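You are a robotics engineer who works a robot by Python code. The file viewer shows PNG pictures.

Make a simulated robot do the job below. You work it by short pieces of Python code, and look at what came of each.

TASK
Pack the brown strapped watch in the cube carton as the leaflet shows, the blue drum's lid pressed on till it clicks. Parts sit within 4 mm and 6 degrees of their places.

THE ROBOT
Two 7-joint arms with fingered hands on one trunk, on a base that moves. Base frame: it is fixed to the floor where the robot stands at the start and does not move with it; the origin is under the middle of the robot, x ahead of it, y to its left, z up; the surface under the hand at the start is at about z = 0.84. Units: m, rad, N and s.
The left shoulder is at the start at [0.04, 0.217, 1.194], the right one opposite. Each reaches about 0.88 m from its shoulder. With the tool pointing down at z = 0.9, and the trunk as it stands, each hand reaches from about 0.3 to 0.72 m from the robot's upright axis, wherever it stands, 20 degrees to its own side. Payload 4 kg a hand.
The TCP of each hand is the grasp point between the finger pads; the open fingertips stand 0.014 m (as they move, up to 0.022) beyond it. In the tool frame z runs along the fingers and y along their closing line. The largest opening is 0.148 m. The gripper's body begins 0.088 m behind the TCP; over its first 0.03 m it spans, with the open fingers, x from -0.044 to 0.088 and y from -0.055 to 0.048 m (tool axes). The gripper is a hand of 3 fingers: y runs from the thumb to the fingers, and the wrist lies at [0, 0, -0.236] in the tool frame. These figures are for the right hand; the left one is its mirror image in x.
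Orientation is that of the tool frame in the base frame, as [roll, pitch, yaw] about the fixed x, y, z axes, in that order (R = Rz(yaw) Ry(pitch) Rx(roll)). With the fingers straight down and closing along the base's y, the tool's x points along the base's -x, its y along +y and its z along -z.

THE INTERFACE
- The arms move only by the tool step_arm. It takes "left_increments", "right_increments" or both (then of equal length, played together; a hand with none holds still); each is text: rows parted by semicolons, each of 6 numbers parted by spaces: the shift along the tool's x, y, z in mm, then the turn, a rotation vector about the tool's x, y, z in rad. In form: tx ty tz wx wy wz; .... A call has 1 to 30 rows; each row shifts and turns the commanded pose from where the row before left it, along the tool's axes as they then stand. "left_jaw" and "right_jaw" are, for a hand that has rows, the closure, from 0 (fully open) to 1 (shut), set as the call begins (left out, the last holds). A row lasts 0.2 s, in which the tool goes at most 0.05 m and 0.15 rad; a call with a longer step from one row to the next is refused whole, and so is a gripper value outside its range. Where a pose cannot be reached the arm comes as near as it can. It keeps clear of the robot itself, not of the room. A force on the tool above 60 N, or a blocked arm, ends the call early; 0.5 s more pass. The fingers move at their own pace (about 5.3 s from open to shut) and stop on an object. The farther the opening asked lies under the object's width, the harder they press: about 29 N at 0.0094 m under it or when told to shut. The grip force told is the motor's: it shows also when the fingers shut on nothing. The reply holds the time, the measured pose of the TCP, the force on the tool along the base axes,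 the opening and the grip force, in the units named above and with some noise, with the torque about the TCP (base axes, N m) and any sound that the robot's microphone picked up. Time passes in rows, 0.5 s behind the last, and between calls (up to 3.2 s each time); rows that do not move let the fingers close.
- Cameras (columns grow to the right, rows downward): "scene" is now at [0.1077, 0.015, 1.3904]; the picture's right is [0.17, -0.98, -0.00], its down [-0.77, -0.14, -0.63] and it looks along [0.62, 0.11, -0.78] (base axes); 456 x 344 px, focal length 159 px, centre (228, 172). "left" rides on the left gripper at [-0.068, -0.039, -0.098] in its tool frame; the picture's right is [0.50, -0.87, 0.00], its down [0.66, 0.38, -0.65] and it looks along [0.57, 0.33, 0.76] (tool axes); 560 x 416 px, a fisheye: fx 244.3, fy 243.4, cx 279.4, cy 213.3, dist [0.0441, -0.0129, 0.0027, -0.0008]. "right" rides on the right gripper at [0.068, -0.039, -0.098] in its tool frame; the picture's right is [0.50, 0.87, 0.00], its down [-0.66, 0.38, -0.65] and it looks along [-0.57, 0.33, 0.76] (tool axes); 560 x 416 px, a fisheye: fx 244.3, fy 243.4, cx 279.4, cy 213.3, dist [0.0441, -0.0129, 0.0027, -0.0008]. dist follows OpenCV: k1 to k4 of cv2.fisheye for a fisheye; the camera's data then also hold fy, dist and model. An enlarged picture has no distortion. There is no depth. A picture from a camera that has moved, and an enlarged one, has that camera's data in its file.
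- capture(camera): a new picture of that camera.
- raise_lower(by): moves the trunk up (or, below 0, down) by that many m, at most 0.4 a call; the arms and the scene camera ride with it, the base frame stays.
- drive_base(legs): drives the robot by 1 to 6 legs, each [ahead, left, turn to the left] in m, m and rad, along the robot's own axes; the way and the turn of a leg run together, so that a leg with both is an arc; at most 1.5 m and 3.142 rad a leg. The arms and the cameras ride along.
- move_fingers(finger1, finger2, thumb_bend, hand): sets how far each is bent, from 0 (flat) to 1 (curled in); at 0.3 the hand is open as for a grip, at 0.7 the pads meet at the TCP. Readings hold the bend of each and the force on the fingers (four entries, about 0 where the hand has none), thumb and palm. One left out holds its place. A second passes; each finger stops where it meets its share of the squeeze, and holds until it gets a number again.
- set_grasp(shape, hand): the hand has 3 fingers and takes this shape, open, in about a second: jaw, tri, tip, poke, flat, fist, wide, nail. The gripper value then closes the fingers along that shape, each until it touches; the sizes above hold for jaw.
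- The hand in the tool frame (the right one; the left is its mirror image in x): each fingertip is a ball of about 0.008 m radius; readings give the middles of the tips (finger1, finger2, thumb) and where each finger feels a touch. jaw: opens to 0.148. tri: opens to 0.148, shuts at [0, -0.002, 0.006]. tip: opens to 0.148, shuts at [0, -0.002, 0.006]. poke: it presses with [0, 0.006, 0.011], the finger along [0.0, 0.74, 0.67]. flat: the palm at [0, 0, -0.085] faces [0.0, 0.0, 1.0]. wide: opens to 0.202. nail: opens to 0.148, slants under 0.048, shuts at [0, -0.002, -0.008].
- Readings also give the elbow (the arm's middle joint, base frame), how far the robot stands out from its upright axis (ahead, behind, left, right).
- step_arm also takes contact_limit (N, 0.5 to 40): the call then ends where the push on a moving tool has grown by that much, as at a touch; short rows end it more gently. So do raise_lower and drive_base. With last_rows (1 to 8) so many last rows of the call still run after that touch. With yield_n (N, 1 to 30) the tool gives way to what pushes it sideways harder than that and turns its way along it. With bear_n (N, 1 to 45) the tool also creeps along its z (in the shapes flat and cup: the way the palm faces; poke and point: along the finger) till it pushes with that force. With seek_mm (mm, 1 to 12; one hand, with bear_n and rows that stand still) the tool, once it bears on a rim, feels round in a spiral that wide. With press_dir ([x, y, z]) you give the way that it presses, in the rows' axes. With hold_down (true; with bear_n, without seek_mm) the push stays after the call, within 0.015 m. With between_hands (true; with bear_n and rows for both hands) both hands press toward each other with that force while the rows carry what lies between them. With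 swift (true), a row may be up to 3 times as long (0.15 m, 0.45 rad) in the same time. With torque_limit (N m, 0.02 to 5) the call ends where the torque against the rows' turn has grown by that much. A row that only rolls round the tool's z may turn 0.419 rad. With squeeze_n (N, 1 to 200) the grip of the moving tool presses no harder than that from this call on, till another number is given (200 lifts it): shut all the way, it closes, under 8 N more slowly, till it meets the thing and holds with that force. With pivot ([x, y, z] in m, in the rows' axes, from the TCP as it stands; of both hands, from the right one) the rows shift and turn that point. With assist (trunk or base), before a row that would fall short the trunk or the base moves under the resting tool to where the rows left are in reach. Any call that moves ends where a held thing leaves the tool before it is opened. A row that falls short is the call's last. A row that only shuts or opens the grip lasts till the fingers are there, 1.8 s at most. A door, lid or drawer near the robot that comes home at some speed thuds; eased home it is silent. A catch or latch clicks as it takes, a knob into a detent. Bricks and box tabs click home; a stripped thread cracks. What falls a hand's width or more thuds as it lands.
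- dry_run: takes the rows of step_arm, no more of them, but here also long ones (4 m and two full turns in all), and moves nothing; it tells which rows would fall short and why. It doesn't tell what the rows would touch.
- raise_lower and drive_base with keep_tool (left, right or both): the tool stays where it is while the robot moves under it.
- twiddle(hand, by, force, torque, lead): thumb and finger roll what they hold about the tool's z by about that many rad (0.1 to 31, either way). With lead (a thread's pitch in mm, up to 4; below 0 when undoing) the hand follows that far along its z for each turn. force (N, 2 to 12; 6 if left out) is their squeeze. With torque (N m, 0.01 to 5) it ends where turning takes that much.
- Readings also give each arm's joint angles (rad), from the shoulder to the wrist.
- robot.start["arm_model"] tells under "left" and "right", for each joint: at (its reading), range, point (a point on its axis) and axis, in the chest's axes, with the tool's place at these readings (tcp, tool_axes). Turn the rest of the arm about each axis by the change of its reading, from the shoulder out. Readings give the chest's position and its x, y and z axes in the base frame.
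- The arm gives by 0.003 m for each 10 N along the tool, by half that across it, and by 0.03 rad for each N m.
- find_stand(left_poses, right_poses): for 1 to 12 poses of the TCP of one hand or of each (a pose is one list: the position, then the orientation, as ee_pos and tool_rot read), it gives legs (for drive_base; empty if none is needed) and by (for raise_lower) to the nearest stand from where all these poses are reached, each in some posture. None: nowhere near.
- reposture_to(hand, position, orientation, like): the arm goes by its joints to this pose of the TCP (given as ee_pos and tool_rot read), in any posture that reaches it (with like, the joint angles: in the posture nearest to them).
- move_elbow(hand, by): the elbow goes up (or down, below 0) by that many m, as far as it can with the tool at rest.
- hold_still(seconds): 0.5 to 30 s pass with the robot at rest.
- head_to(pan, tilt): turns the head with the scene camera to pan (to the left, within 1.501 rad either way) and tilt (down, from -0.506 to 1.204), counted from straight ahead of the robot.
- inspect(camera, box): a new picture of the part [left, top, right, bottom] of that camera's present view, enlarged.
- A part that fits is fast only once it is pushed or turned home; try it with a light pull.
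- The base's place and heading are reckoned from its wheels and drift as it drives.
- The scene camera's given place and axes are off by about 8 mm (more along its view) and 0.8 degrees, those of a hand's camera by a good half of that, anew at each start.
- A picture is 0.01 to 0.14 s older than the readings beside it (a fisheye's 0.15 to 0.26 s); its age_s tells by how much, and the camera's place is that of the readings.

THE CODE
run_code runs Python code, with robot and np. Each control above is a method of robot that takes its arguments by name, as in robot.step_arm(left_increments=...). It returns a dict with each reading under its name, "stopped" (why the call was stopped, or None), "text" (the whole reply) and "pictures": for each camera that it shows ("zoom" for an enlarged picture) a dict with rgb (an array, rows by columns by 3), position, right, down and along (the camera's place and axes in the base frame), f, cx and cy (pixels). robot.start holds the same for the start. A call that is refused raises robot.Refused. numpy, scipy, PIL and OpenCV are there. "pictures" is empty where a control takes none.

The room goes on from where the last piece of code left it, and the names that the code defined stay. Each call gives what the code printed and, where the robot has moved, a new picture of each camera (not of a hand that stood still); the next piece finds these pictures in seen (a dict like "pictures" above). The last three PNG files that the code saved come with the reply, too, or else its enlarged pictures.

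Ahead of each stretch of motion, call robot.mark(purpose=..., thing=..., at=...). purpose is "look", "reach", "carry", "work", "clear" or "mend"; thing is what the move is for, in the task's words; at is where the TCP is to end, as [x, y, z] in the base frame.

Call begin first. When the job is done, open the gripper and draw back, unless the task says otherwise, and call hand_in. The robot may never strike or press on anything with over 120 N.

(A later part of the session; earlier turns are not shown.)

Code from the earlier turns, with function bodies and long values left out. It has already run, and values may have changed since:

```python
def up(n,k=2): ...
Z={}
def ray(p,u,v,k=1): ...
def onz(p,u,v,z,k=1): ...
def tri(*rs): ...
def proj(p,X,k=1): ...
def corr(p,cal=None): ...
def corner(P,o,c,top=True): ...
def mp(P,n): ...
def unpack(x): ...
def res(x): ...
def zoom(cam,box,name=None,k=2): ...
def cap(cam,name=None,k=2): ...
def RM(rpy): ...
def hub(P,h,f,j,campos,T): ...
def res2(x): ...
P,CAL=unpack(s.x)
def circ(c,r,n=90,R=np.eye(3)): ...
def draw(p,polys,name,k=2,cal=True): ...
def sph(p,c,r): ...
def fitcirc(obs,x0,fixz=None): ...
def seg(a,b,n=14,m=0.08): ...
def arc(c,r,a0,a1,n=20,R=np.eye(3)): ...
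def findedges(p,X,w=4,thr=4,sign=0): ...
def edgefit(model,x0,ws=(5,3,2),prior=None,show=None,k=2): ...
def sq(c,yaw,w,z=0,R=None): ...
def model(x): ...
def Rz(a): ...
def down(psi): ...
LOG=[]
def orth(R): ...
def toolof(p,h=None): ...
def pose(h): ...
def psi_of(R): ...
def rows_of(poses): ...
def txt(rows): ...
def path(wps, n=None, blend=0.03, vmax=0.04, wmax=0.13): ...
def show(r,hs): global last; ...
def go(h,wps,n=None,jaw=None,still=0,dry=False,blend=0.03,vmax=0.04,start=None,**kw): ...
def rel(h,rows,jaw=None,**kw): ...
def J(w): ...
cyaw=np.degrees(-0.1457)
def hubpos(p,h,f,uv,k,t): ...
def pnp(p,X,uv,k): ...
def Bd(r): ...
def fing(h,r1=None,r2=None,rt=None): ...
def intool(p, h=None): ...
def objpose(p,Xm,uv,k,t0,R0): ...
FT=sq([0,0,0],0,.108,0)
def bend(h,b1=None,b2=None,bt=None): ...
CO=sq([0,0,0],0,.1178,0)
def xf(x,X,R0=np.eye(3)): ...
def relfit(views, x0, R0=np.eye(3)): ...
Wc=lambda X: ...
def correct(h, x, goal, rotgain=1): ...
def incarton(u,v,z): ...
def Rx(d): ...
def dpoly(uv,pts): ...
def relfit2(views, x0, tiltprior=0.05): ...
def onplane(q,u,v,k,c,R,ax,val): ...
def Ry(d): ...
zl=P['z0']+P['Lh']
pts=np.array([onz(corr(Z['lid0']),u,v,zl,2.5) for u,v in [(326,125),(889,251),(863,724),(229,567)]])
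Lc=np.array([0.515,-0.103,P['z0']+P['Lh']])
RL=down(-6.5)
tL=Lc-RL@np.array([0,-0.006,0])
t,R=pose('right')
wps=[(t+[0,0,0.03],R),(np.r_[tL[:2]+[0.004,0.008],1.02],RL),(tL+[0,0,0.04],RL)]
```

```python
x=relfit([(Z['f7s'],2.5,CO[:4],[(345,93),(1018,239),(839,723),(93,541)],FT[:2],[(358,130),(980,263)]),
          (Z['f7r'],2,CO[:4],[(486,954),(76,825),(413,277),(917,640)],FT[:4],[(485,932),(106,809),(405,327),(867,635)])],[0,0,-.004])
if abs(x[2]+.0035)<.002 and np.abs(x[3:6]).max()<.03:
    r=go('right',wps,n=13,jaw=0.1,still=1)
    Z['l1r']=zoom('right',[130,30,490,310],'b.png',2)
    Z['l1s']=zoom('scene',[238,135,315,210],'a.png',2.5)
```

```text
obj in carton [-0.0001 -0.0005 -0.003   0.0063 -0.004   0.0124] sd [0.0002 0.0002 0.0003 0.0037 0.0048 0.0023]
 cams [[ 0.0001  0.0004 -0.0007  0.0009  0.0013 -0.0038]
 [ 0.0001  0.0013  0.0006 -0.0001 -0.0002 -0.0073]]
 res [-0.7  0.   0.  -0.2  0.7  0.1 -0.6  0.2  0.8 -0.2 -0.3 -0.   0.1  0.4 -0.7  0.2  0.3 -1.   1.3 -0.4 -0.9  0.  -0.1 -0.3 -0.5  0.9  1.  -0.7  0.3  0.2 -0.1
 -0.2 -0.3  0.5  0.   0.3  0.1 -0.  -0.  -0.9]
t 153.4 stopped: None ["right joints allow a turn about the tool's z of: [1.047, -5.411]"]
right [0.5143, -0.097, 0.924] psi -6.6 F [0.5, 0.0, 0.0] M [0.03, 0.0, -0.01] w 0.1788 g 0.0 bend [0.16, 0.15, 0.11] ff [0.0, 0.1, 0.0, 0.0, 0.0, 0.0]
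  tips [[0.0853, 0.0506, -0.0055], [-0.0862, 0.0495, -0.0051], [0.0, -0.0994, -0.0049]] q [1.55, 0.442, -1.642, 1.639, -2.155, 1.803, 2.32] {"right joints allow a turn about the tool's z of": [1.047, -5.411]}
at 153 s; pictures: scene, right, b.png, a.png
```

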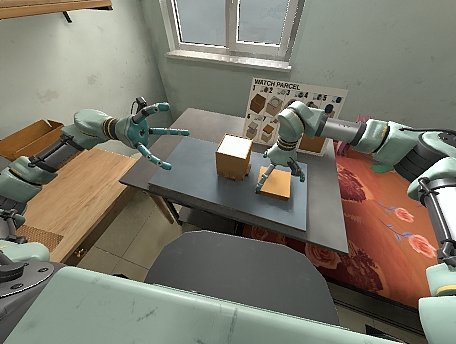

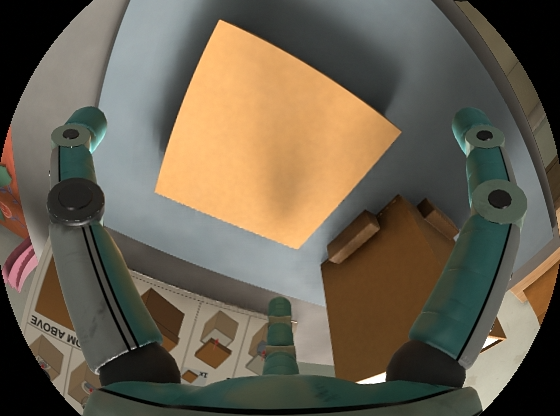

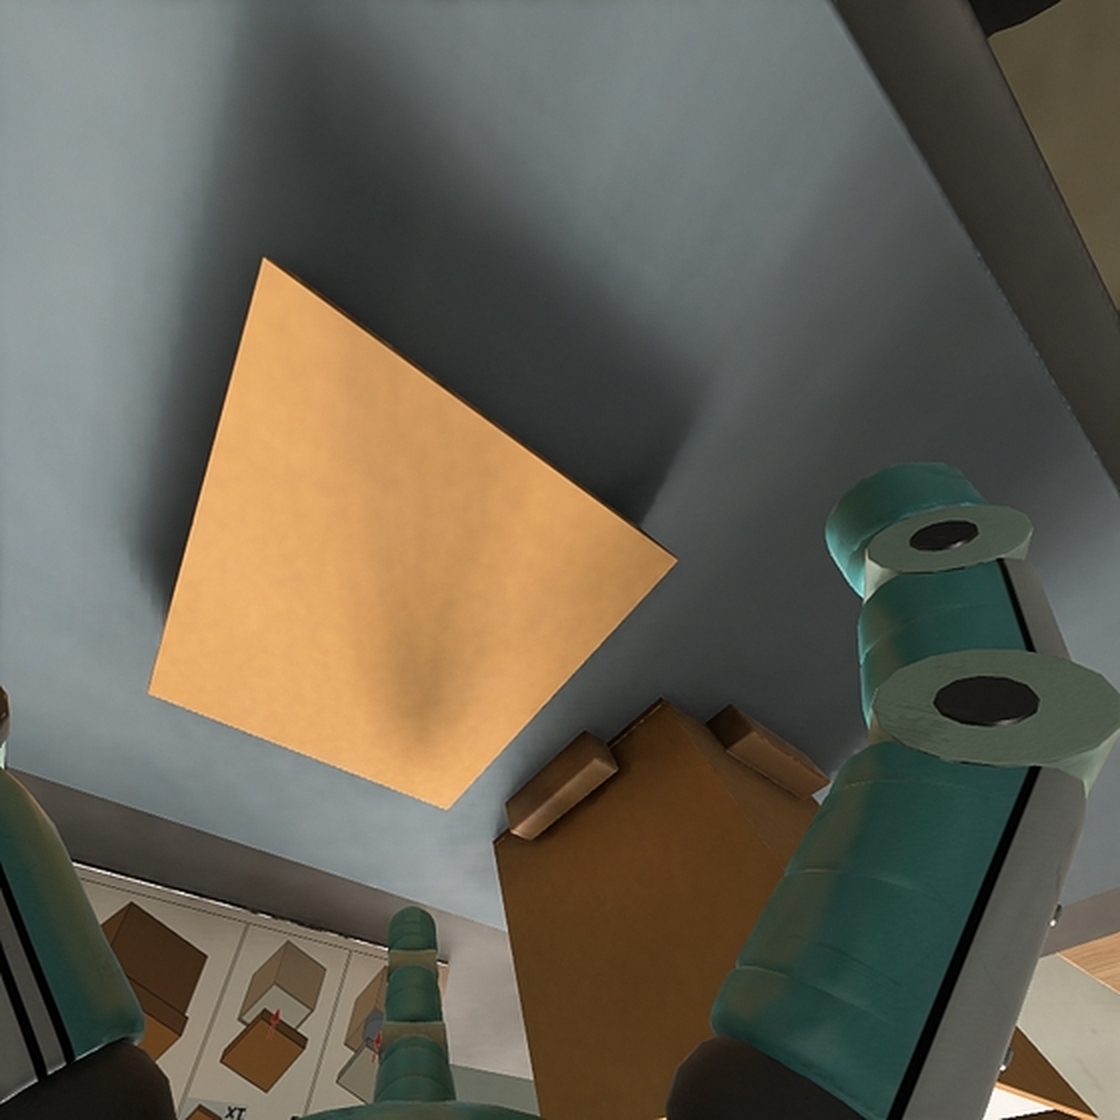

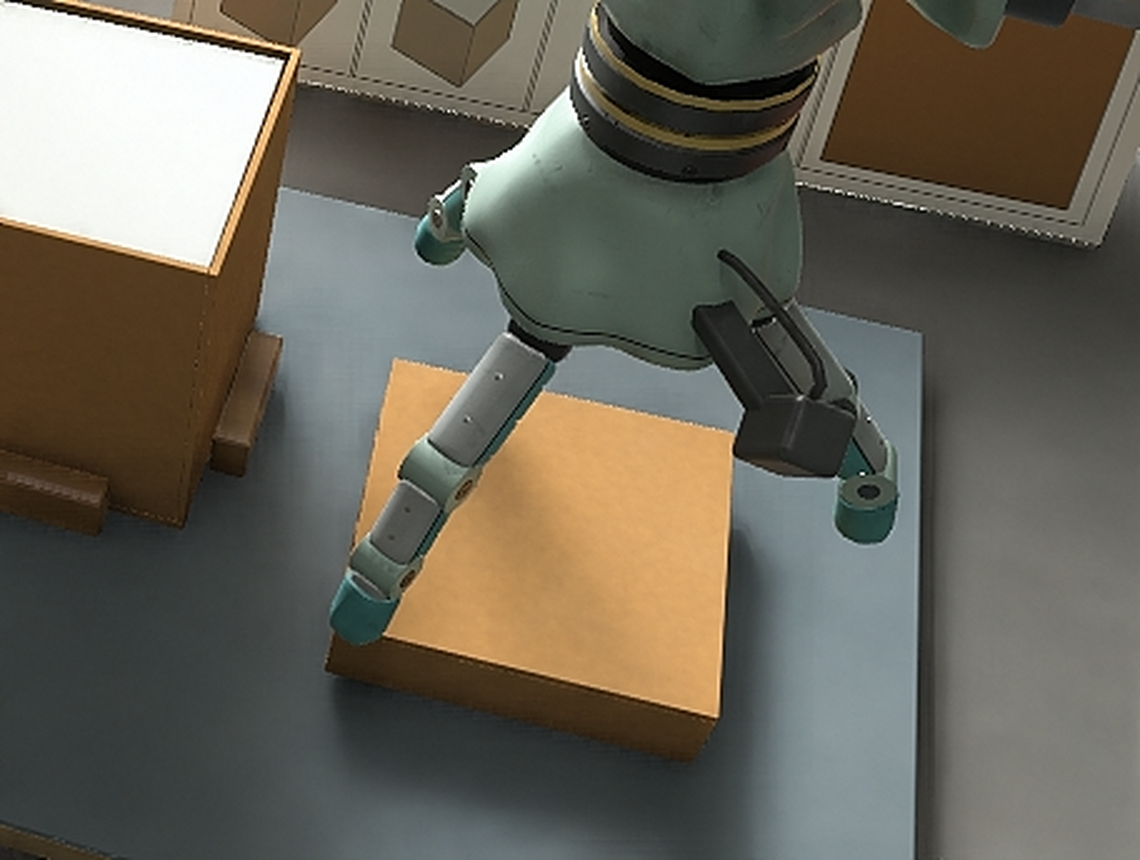

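```python
LW=0.125;LH=0.0284
LT=sq([0,0,0],0,LW);LB=sq([0,0,0],0,LW,-LH)
tl,Rl=objpose(Z['l1r'],LT[:4],[(448,810),(148,693),(264,257),(677,561)],2,[0,-.006,.038],down(0).T)
print(pose('right'))
for L in LOG:
    for h in('left','right'):
        if L[h+'_shape']=='wide': print(h,L['clock'],L[h+'_bend'],L[h+'_fingertips'],L[h+'_finger forces'])
```

```text
in tool [-0.0025 -0.0075  0.0419] psi rel 0.05 up [ 0.0102 -0.0037 -0.9999] res [-1.2 -0.1 -0.2  0.1  0.1  0.5  0.8 -0.6]
(array([ 0.5137, -0.0951,  0.9244]), array([[-0.9936,  0.1129, -0.009 ],
       [ 0.1129,  0.9936,  0.0011],
       [ 0.0091,  0.0001, -1.    ]]))
right 150.4 [0.07, 0.05, 0.01] [[0.0933, 0.0542, -0.0103], [-0.0952, 0.0548, -0.0121], [0.0003, -0.1067, -0.0111]] [0.0, 0.0, 0.0, 0.0, 0.1, 0.1]
right 153.4 [0.16, 0.15, 0.11] [[0.0853, 0.0506, -0.0055], [-0.0862, 0.0495, -0.0051], [0.0, -0.0994, -0.0049]] [0.0, 0.1, 0.0, 0.0, 0.0, 0.0]
at 153 s; pictures: none, as the robot has not moved
```

```python
r=rel('right',[[-1,-.5,18],[-.8,-.4,17],[-.3,0,12]],jaw=0.14)
r=rel('right',[[0,0,0]],jaw=1,squeeze_n=14)
Z['l2r']=zoom('right',[100,10,490,330],'b.png',2)
Z['l2s']=zoom('scene',[238,140,315,210],'a.png',2.5)
```

```text
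t 154.4 stopped: None ["right joints allow a turn about the tool's z of: [1.047, -5.411]"]
right [0.5163, -0.0987, 0.8774] psi -6.6 F [0.2, 0.7, 1.1] M [0.04, -0.01, -0.04] w 0.1712 g 0.1 bend [0.19, 0.19, 0.13] ff [0.1, 0.0, 0.1, 0.1, 0.0, 0.0]
  tips [[0.0815, 0.0468, -0.0005], [-0.0815, 0.0483, -0.0022], [0.0009, -0.0953, -0.0022]] q [1.463, 0.435, -1.662, 1.606, -2.203, 1.733, 2.334] {"right joints allow a turn about the tool's z of": [1.047, -5.411]}
t 157.4 stopped: None ["right joints allow a turn about the tool's z of: [1.047, -5.411]"]
right [0.5167, -0.0998, 0.8778] psi -6.5 F [0.5, 0.0, 2.6] M [-0.12, 0.06, 0.05] w 0.1409 g 14.1 bend [0.32, 0.31, 0.33] ff [13.6, 13.6, 0.0, 0.0, 10.6, 0.0]
  tips [[0.0681, 0.0364, 0.0068], [-0.0699, 0.0376, 0.0059], [0.0, -0.0723, 0.0074]] q [1.464, 0.435, -1.662, 1.606, -2.203, 1.735, 2.332] {'right_mean force': [0.13, -0.07, 0.26], 'right_touch': [[0.0618, 0.0369, -0.0054], [-0.0638, 0.038, -0.0062], [-0.0008, -0.0656, 0.0029]], "right joints allow a turn about the tool's z of": [1.047, -5.411]}
at 157 s; pictures: scene, right, b.png, a.png
```

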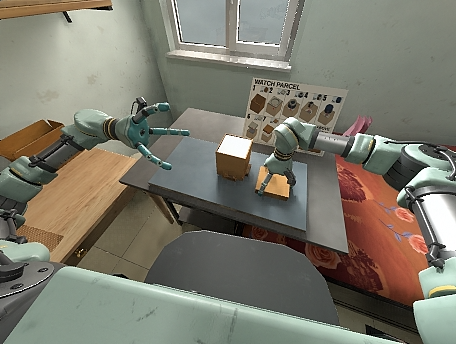

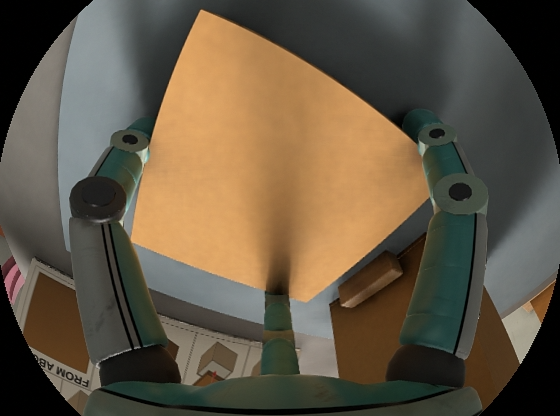

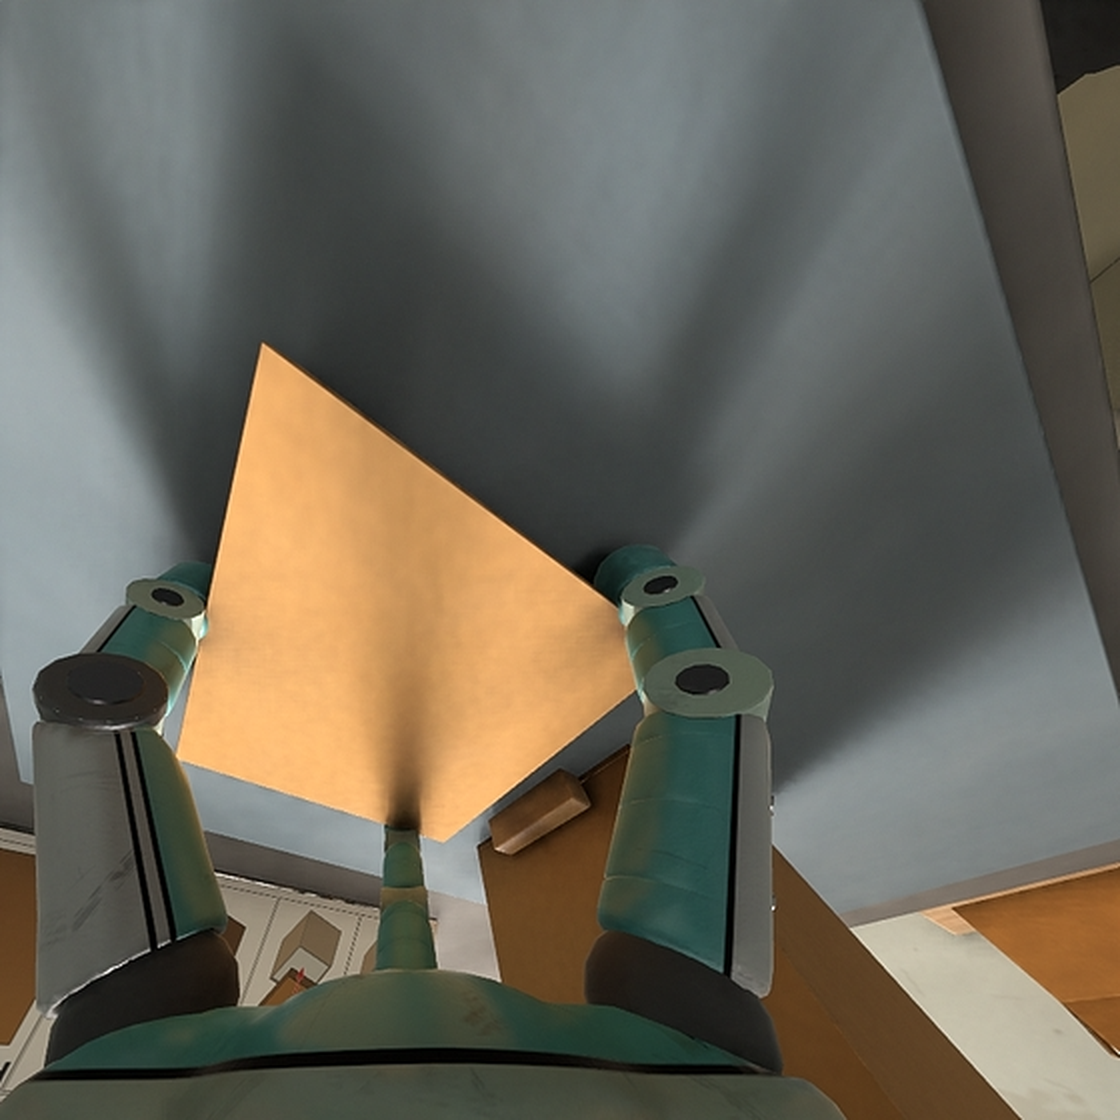

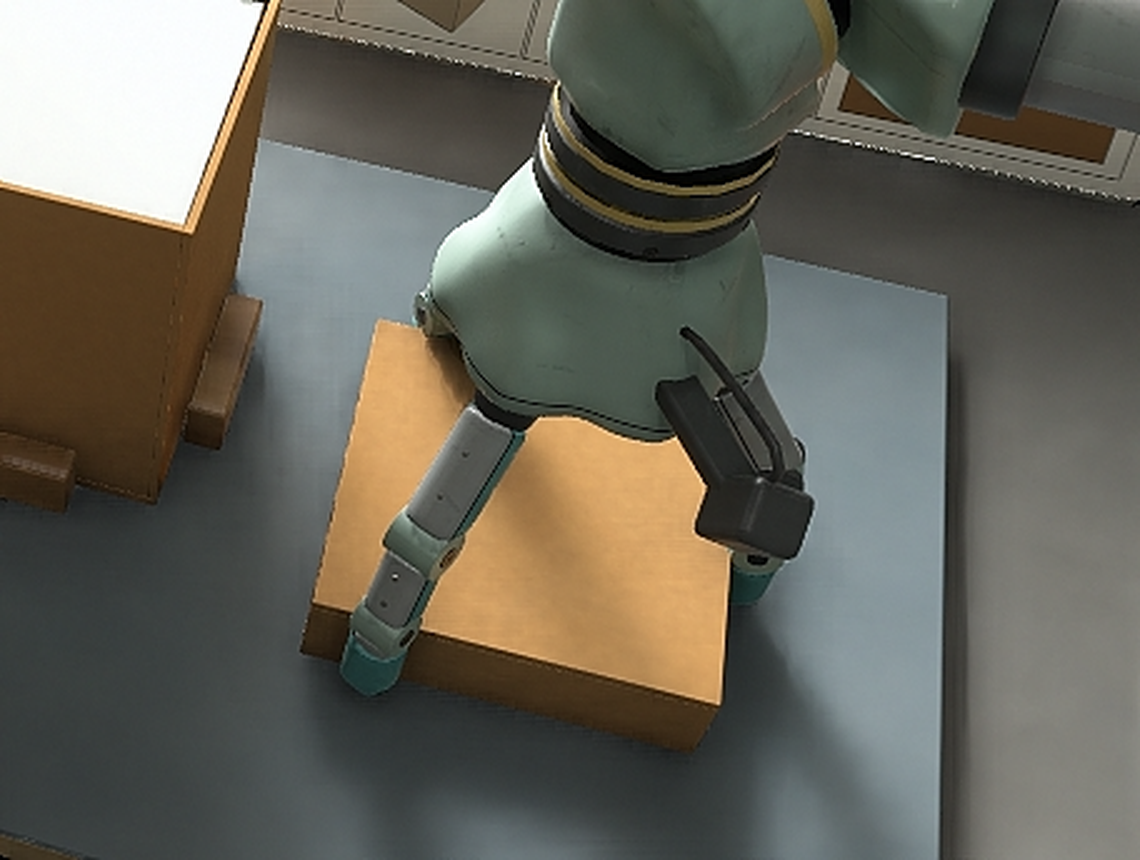

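```python
tl,Rl=objpose(Z['l2r'],LT[:3],[(444,842),(178,760),(262,343)],2,[0,-.004,-.006],down(0).T)
t,R=pose('right')
RC=down(cyaw)
tl0=np.array([-0.001,-0.004,-0.006])
tG=Wc([0,0,0.003])-RC@tl0
tH=tG+[0,0,LH-0.003+0.012]
print(tG,tH)
wps=[(np.r_[t[:2]+[0,0.003],tH[2]+0.015],R),(tH+[0,0,0.018],RC),(tH,RC)]
go('right',wps,dry=True,blend=0.035)
pp=path([pose('right')]+wps,16,0.035,0.04)
for p_ in pp: print(np.round(p_[0],3))
```

```text
in tool [-0.0009 -0.0021 -0.0129] psi rel 1.04 up [-0.054   0.0049 -0.9985] res [ 0.  0. -0.  0.  0.  0.]
[0.5786 0.0742 0.9888] [0.5786 0.0742 1.0262]
13 every row is in reach
right fingertips at the last pose, as now bent (base frame): [[0.52, 0.12, 1.018], [0.656, 0.101, 1.019], [0.571, 0.002, 1.018]]
[ 0.514 -0.099  0.878]
[ 0.514 -0.099  0.882]
[ 0.514 -0.098  0.896]
[ 0.514 -0.098  0.918]
[ 0.514 -0.097  0.946]
[ 0.514 -0.097  0.974]
[ 0.514 -0.096  1.003]
[ 0.516 -0.091  1.026]
[ 0.522 -0.076  1.039]
[ 0.531 -0.052  1.042]
[ 0.541 -0.026  1.042]
[0.551 0.001 1.043]
[0.561 0.027 1.043]
[0.57  0.052 1.042]
[0.577 0.07  1.039]
[0.579 0.074 1.031]
[0.579 0.074 1.026]
at 157 s; pictures: scene
```

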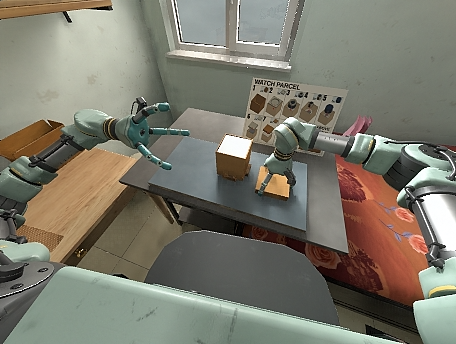

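```python
q=corr(Z['l2s'])
print(proj(q,sq([0.5148,-0.1033,zl],np.radians(-6.5),LW)[:4],2.5), proj(q,sq([0.5148,-0.1033,P['z0']],np.radians(-6.5),LW)[2:4],2.5))
Z['l2r2']=zoom('right',[110,180,200,270],'b.png',2)
draw(Z['l2s'],[sq([0.5148,-0.1033,zl],np.radians(-6.5),LW),sq([0.5148,-0.1033,P['z0']],np.radians(-6.5),LW)],'a.png',2.5)
draw(Z['l2r'],[sq([0.5148,-0.1033,zl],np.radians(-6.5),LW)],'c.png',2)
```

```text
[[381.9281 323.1712]
 [744.8869 402.5725]
 [727.6154 707.2099]
 [319.9716 607.0924]] [[700.0254 753.6302]
 [307.3363 655.3633]]
at 157 s; pictures: b.png, a.png, c.png
```

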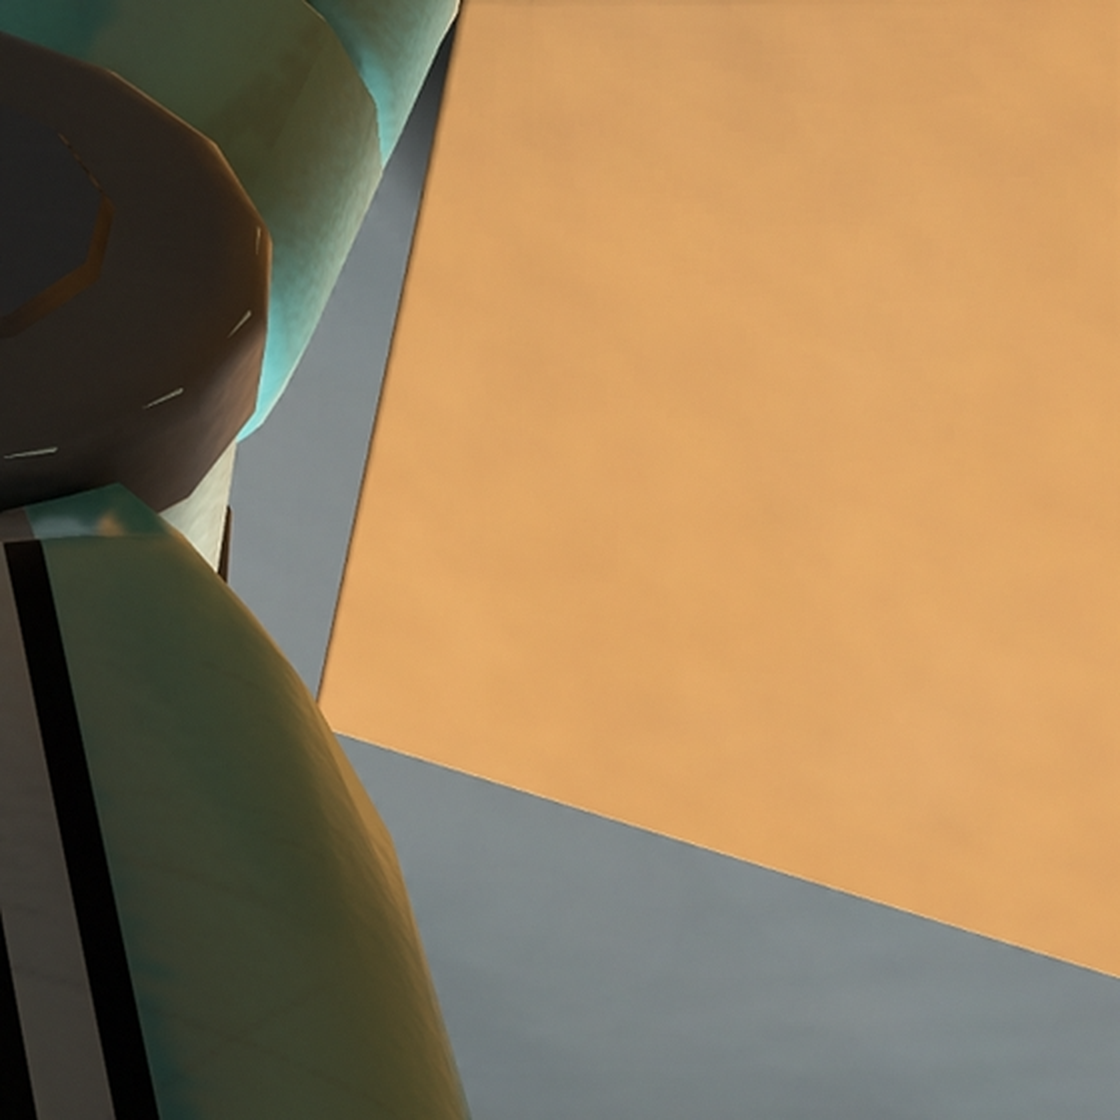

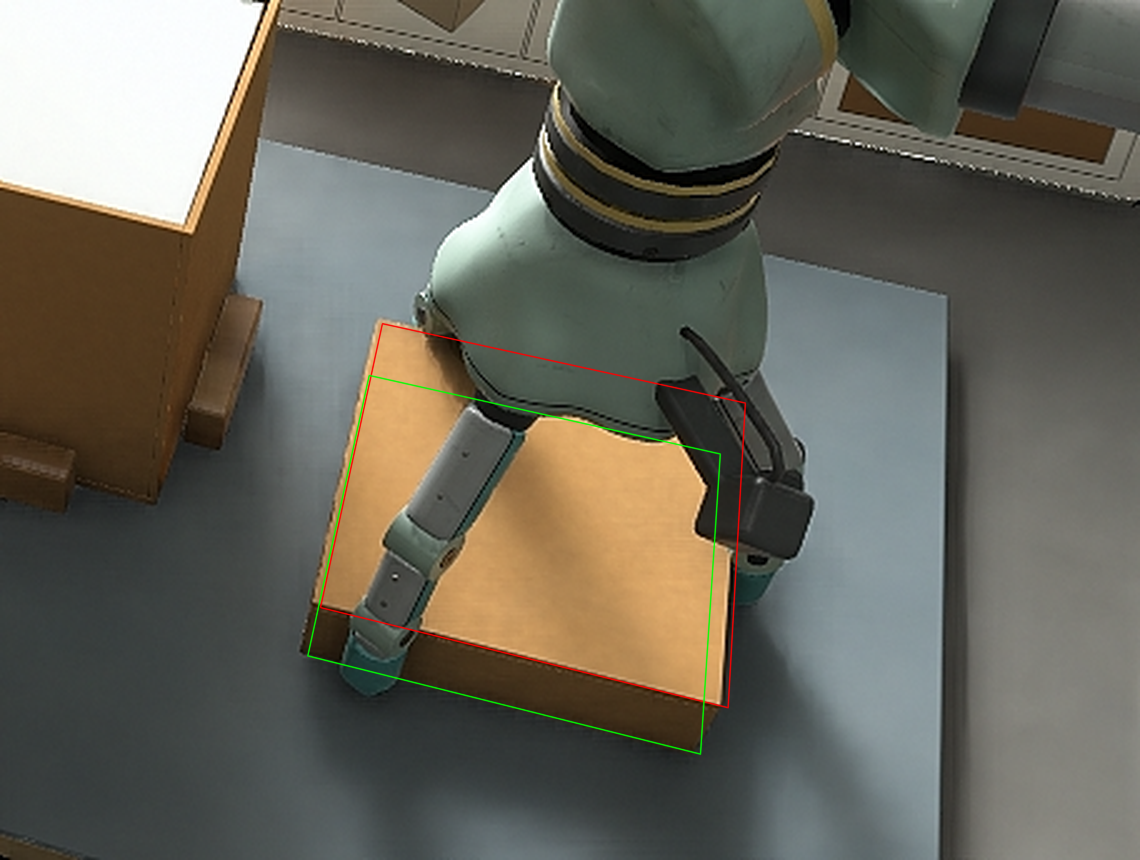

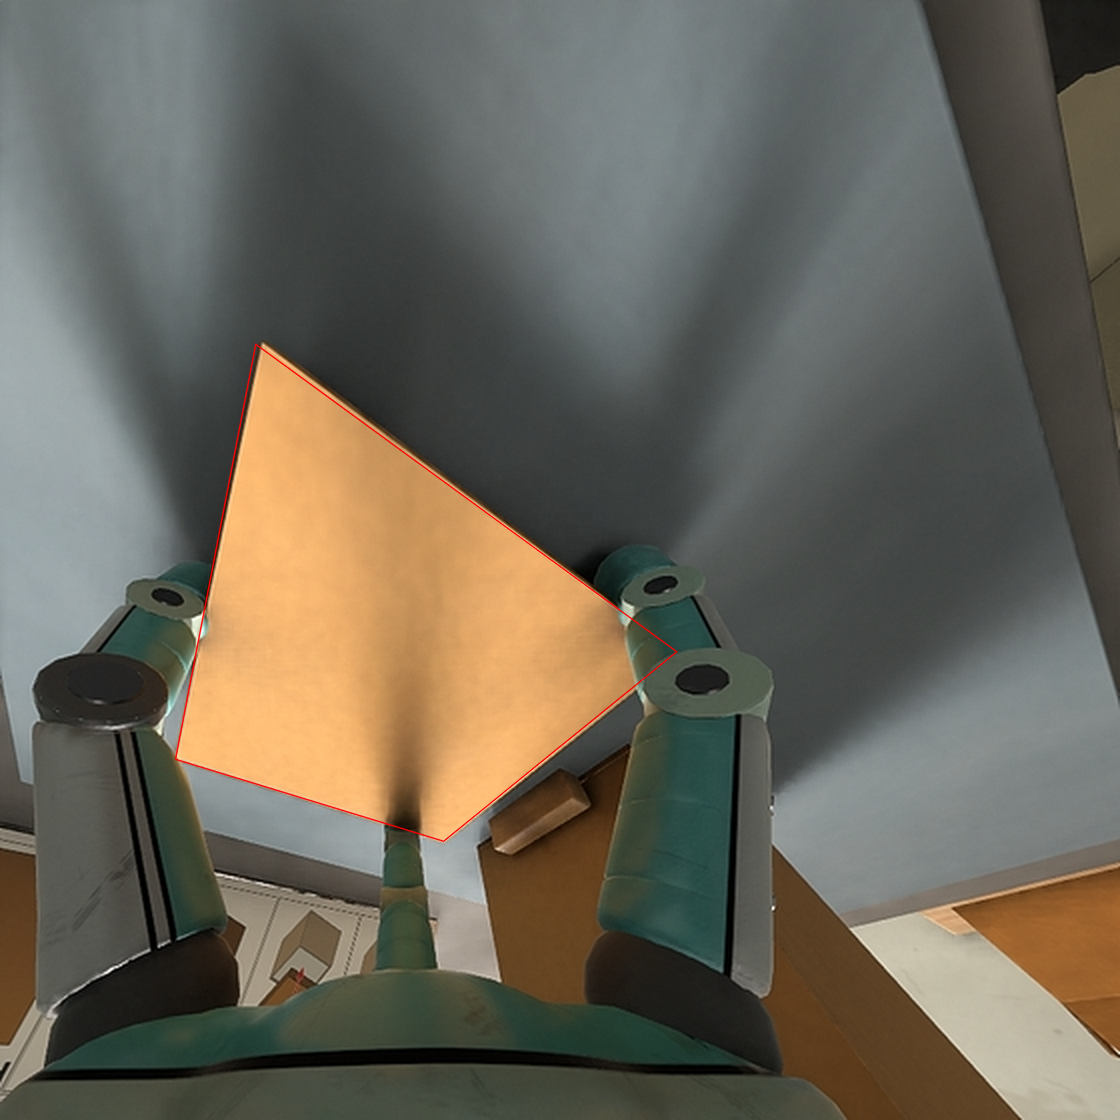

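```python
tl0=np.array([-0.001,-0.003,-0.009])
tG=Wc([0,0,0.003])-RC@tl0
tH=tG+[0,0,LH-0.003+0.012]
robot.mark(purpose='carry',thing='carton lid',at=[float(v) for v in tG])
wps=[(np.r_[t[:2]+[0,0.003],tH[2]+0.015],R),(tH+[0,0,0.018],RC),(tH,RC)]
r=go('right',wps,n=17,blend=0.035,still=2)
Z['l3s']=zoom('scene',[205,112,265,168],'a.png',2.5)
Z['l3r']=zoom('right',[120,0,440,310],'b.png',2)
Z['l3l']=zoom('left',[10,30,140,160],'c.png',2)
```

```text
t 161.3 stopped: None ["right joints allow a turn about the tool's z of: [1.047, -5.061]"]
right [0.5819, 0.0717, 1.0215] psi -8.5 F [0.1, -0.3, -0.8] M [0.02, -0.01, 0.0] w 0.1408 g 13.8 bend [0.32, 0.31, 0.33] ff [14.6, 14.8, 0.1, 0.0, 9.0, 0.1]
  tips [[0.0681, 0.0382, 0.0075], [-0.0704, 0.038, 0.0055], [-0.0007, -0.0708, 0.0077]] q [1.726, -0.124, -1.649, 0.855, -2.032, 1.946, 2.058] {'right_mean force': [-0.01, -0.02, -0.32], 'right_touch': [[0.0614, 0.0384, -0.0063], [-0.0642, 0.0381, -0.007], [-0.0005, -0.0646, 0.0038]], "right joints allow a turn about the tool's z of": [1.047, -5.061]}
at 161 s; pictures: scene, right, a.png, b.png, c.png
```

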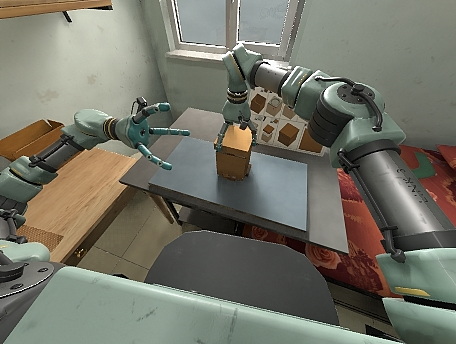

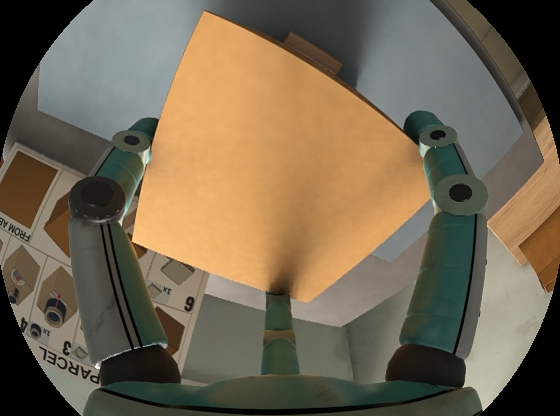

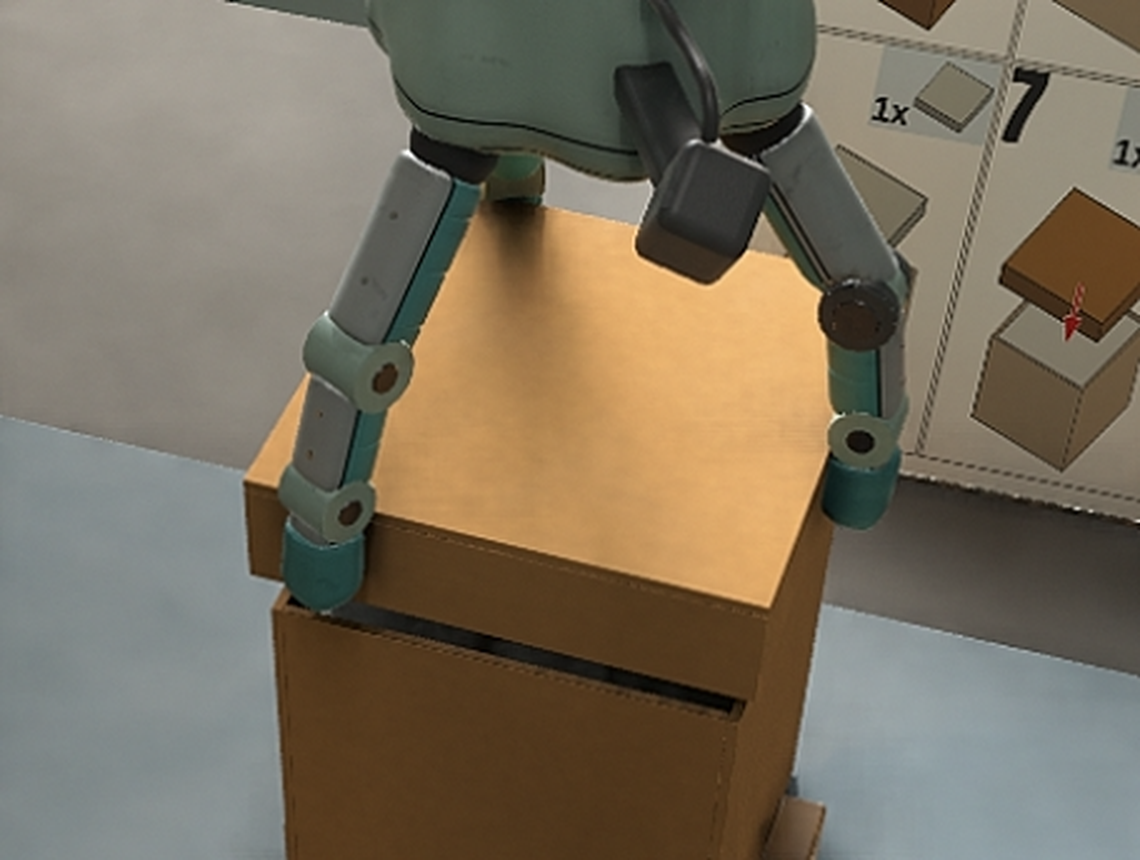

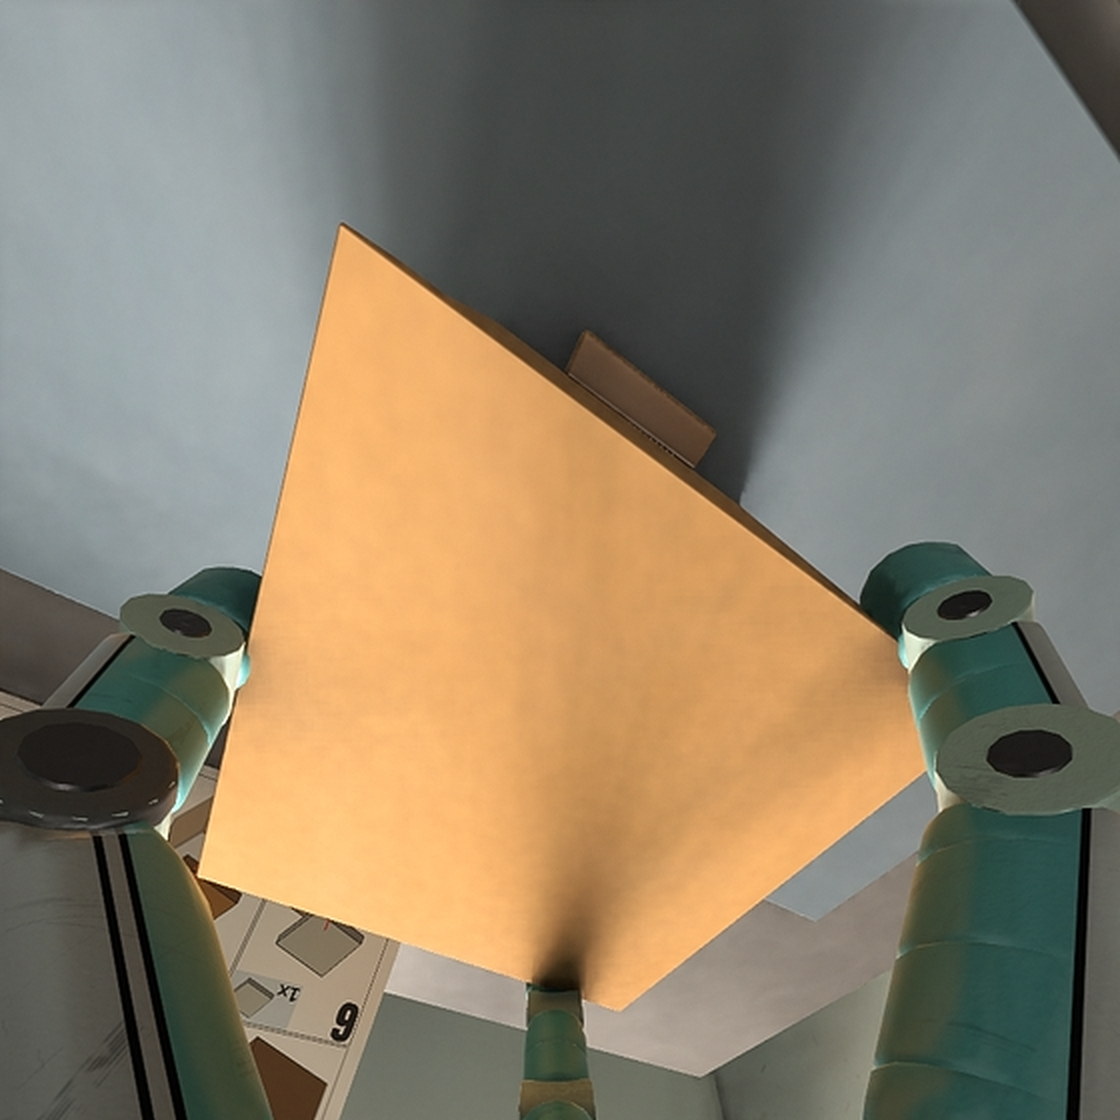

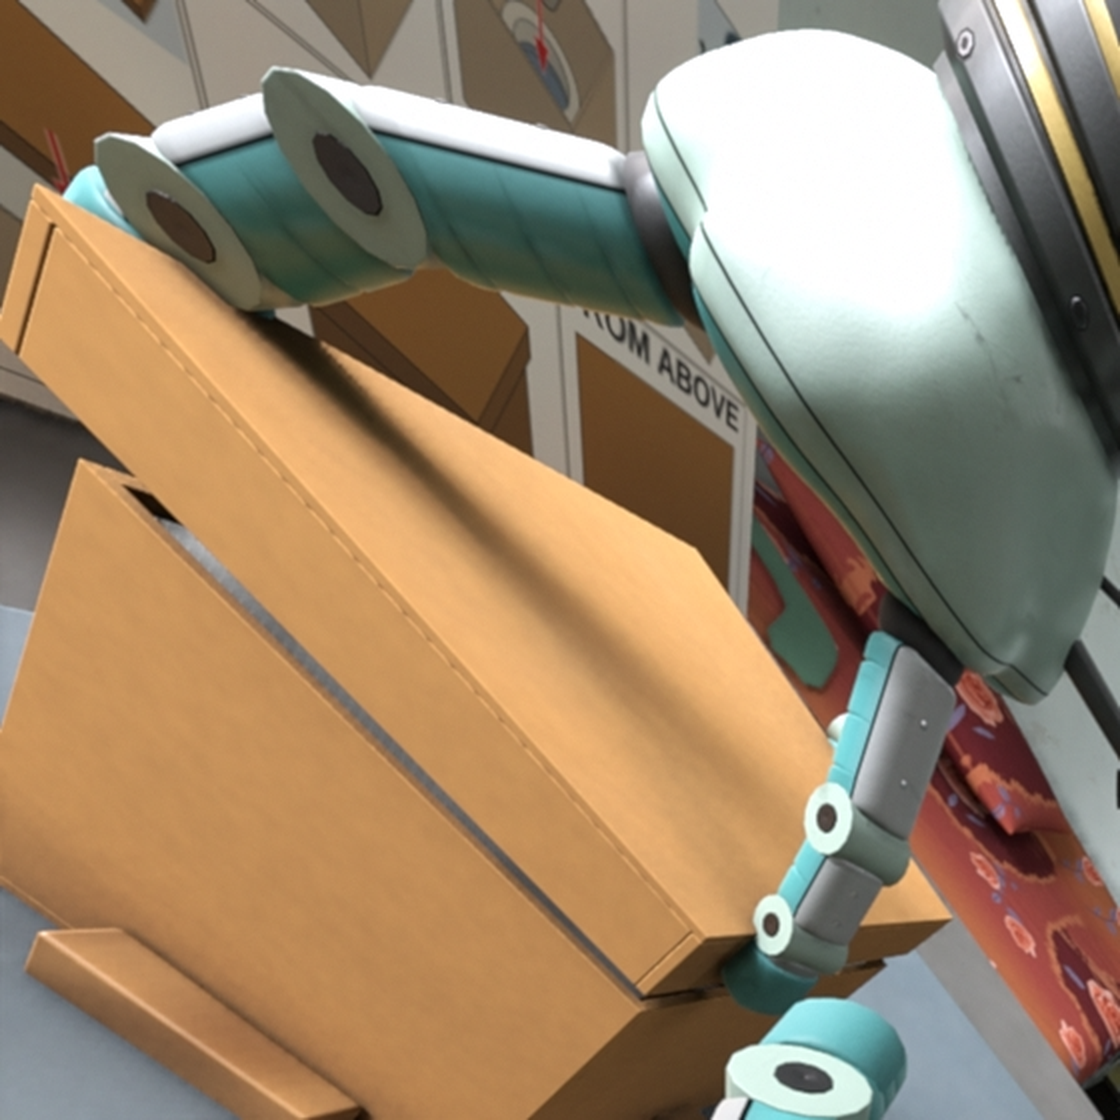

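```python
Z['l4s']=zoom('scene',[213,130,255,165],'a.png',2.5)
Z['l4l']=zoom('left',[15,20,135,155],'c.png',2.5)
x=relfit([(Z['l3s'],2.5,CO[[2,3]],[(739,722),(274,611)],np.r_[LT[[2,3]],LB[[2,3]]],[(768,608),(244,481),(754,702),(250,574)]),
          (Z['l3l'],2,CO[:4],[(79,458),(641,652),(886,964),(638,1009)],np.r_[LT[:4],LB[[3]]],[(37,184),(696,548),(951,919),(704,938),(646,996)])],[0,0,.04])
```

```text
obj in carton [ 0.0023  0.001   0.0404  0.0123 -0.023  -0.0006] sd [0.0003 0.0003 0.0003 0.0041 0.0041 0.0027]
 cams [[ 0.      0.0003 -0.0008  0.0007  0.0013 -0.0028]
 [ 0.0015 -0.0003 -0.0015 -0.0063 -0.0014 -0.0025]]
 res [ 1.6  1.2 -1.  -0.4 -0.   1.2 -0.5  1.2  0.  -2.5 -0.1 -1.   0.   0.3 -0.8  0.2  0.3 -0.7 -0.6 -0.2  0.2 -0.4  1.3 -0.1  0.2  0.4  0.1  0.4 -0.6  0.5  0.1
  0.1  1.   0.6 -1.1 -1.6  0.4 -0.1 -0.4 -0.8 -0.2 -0.3]
at 161 s; pictures: a.png, c.png
```

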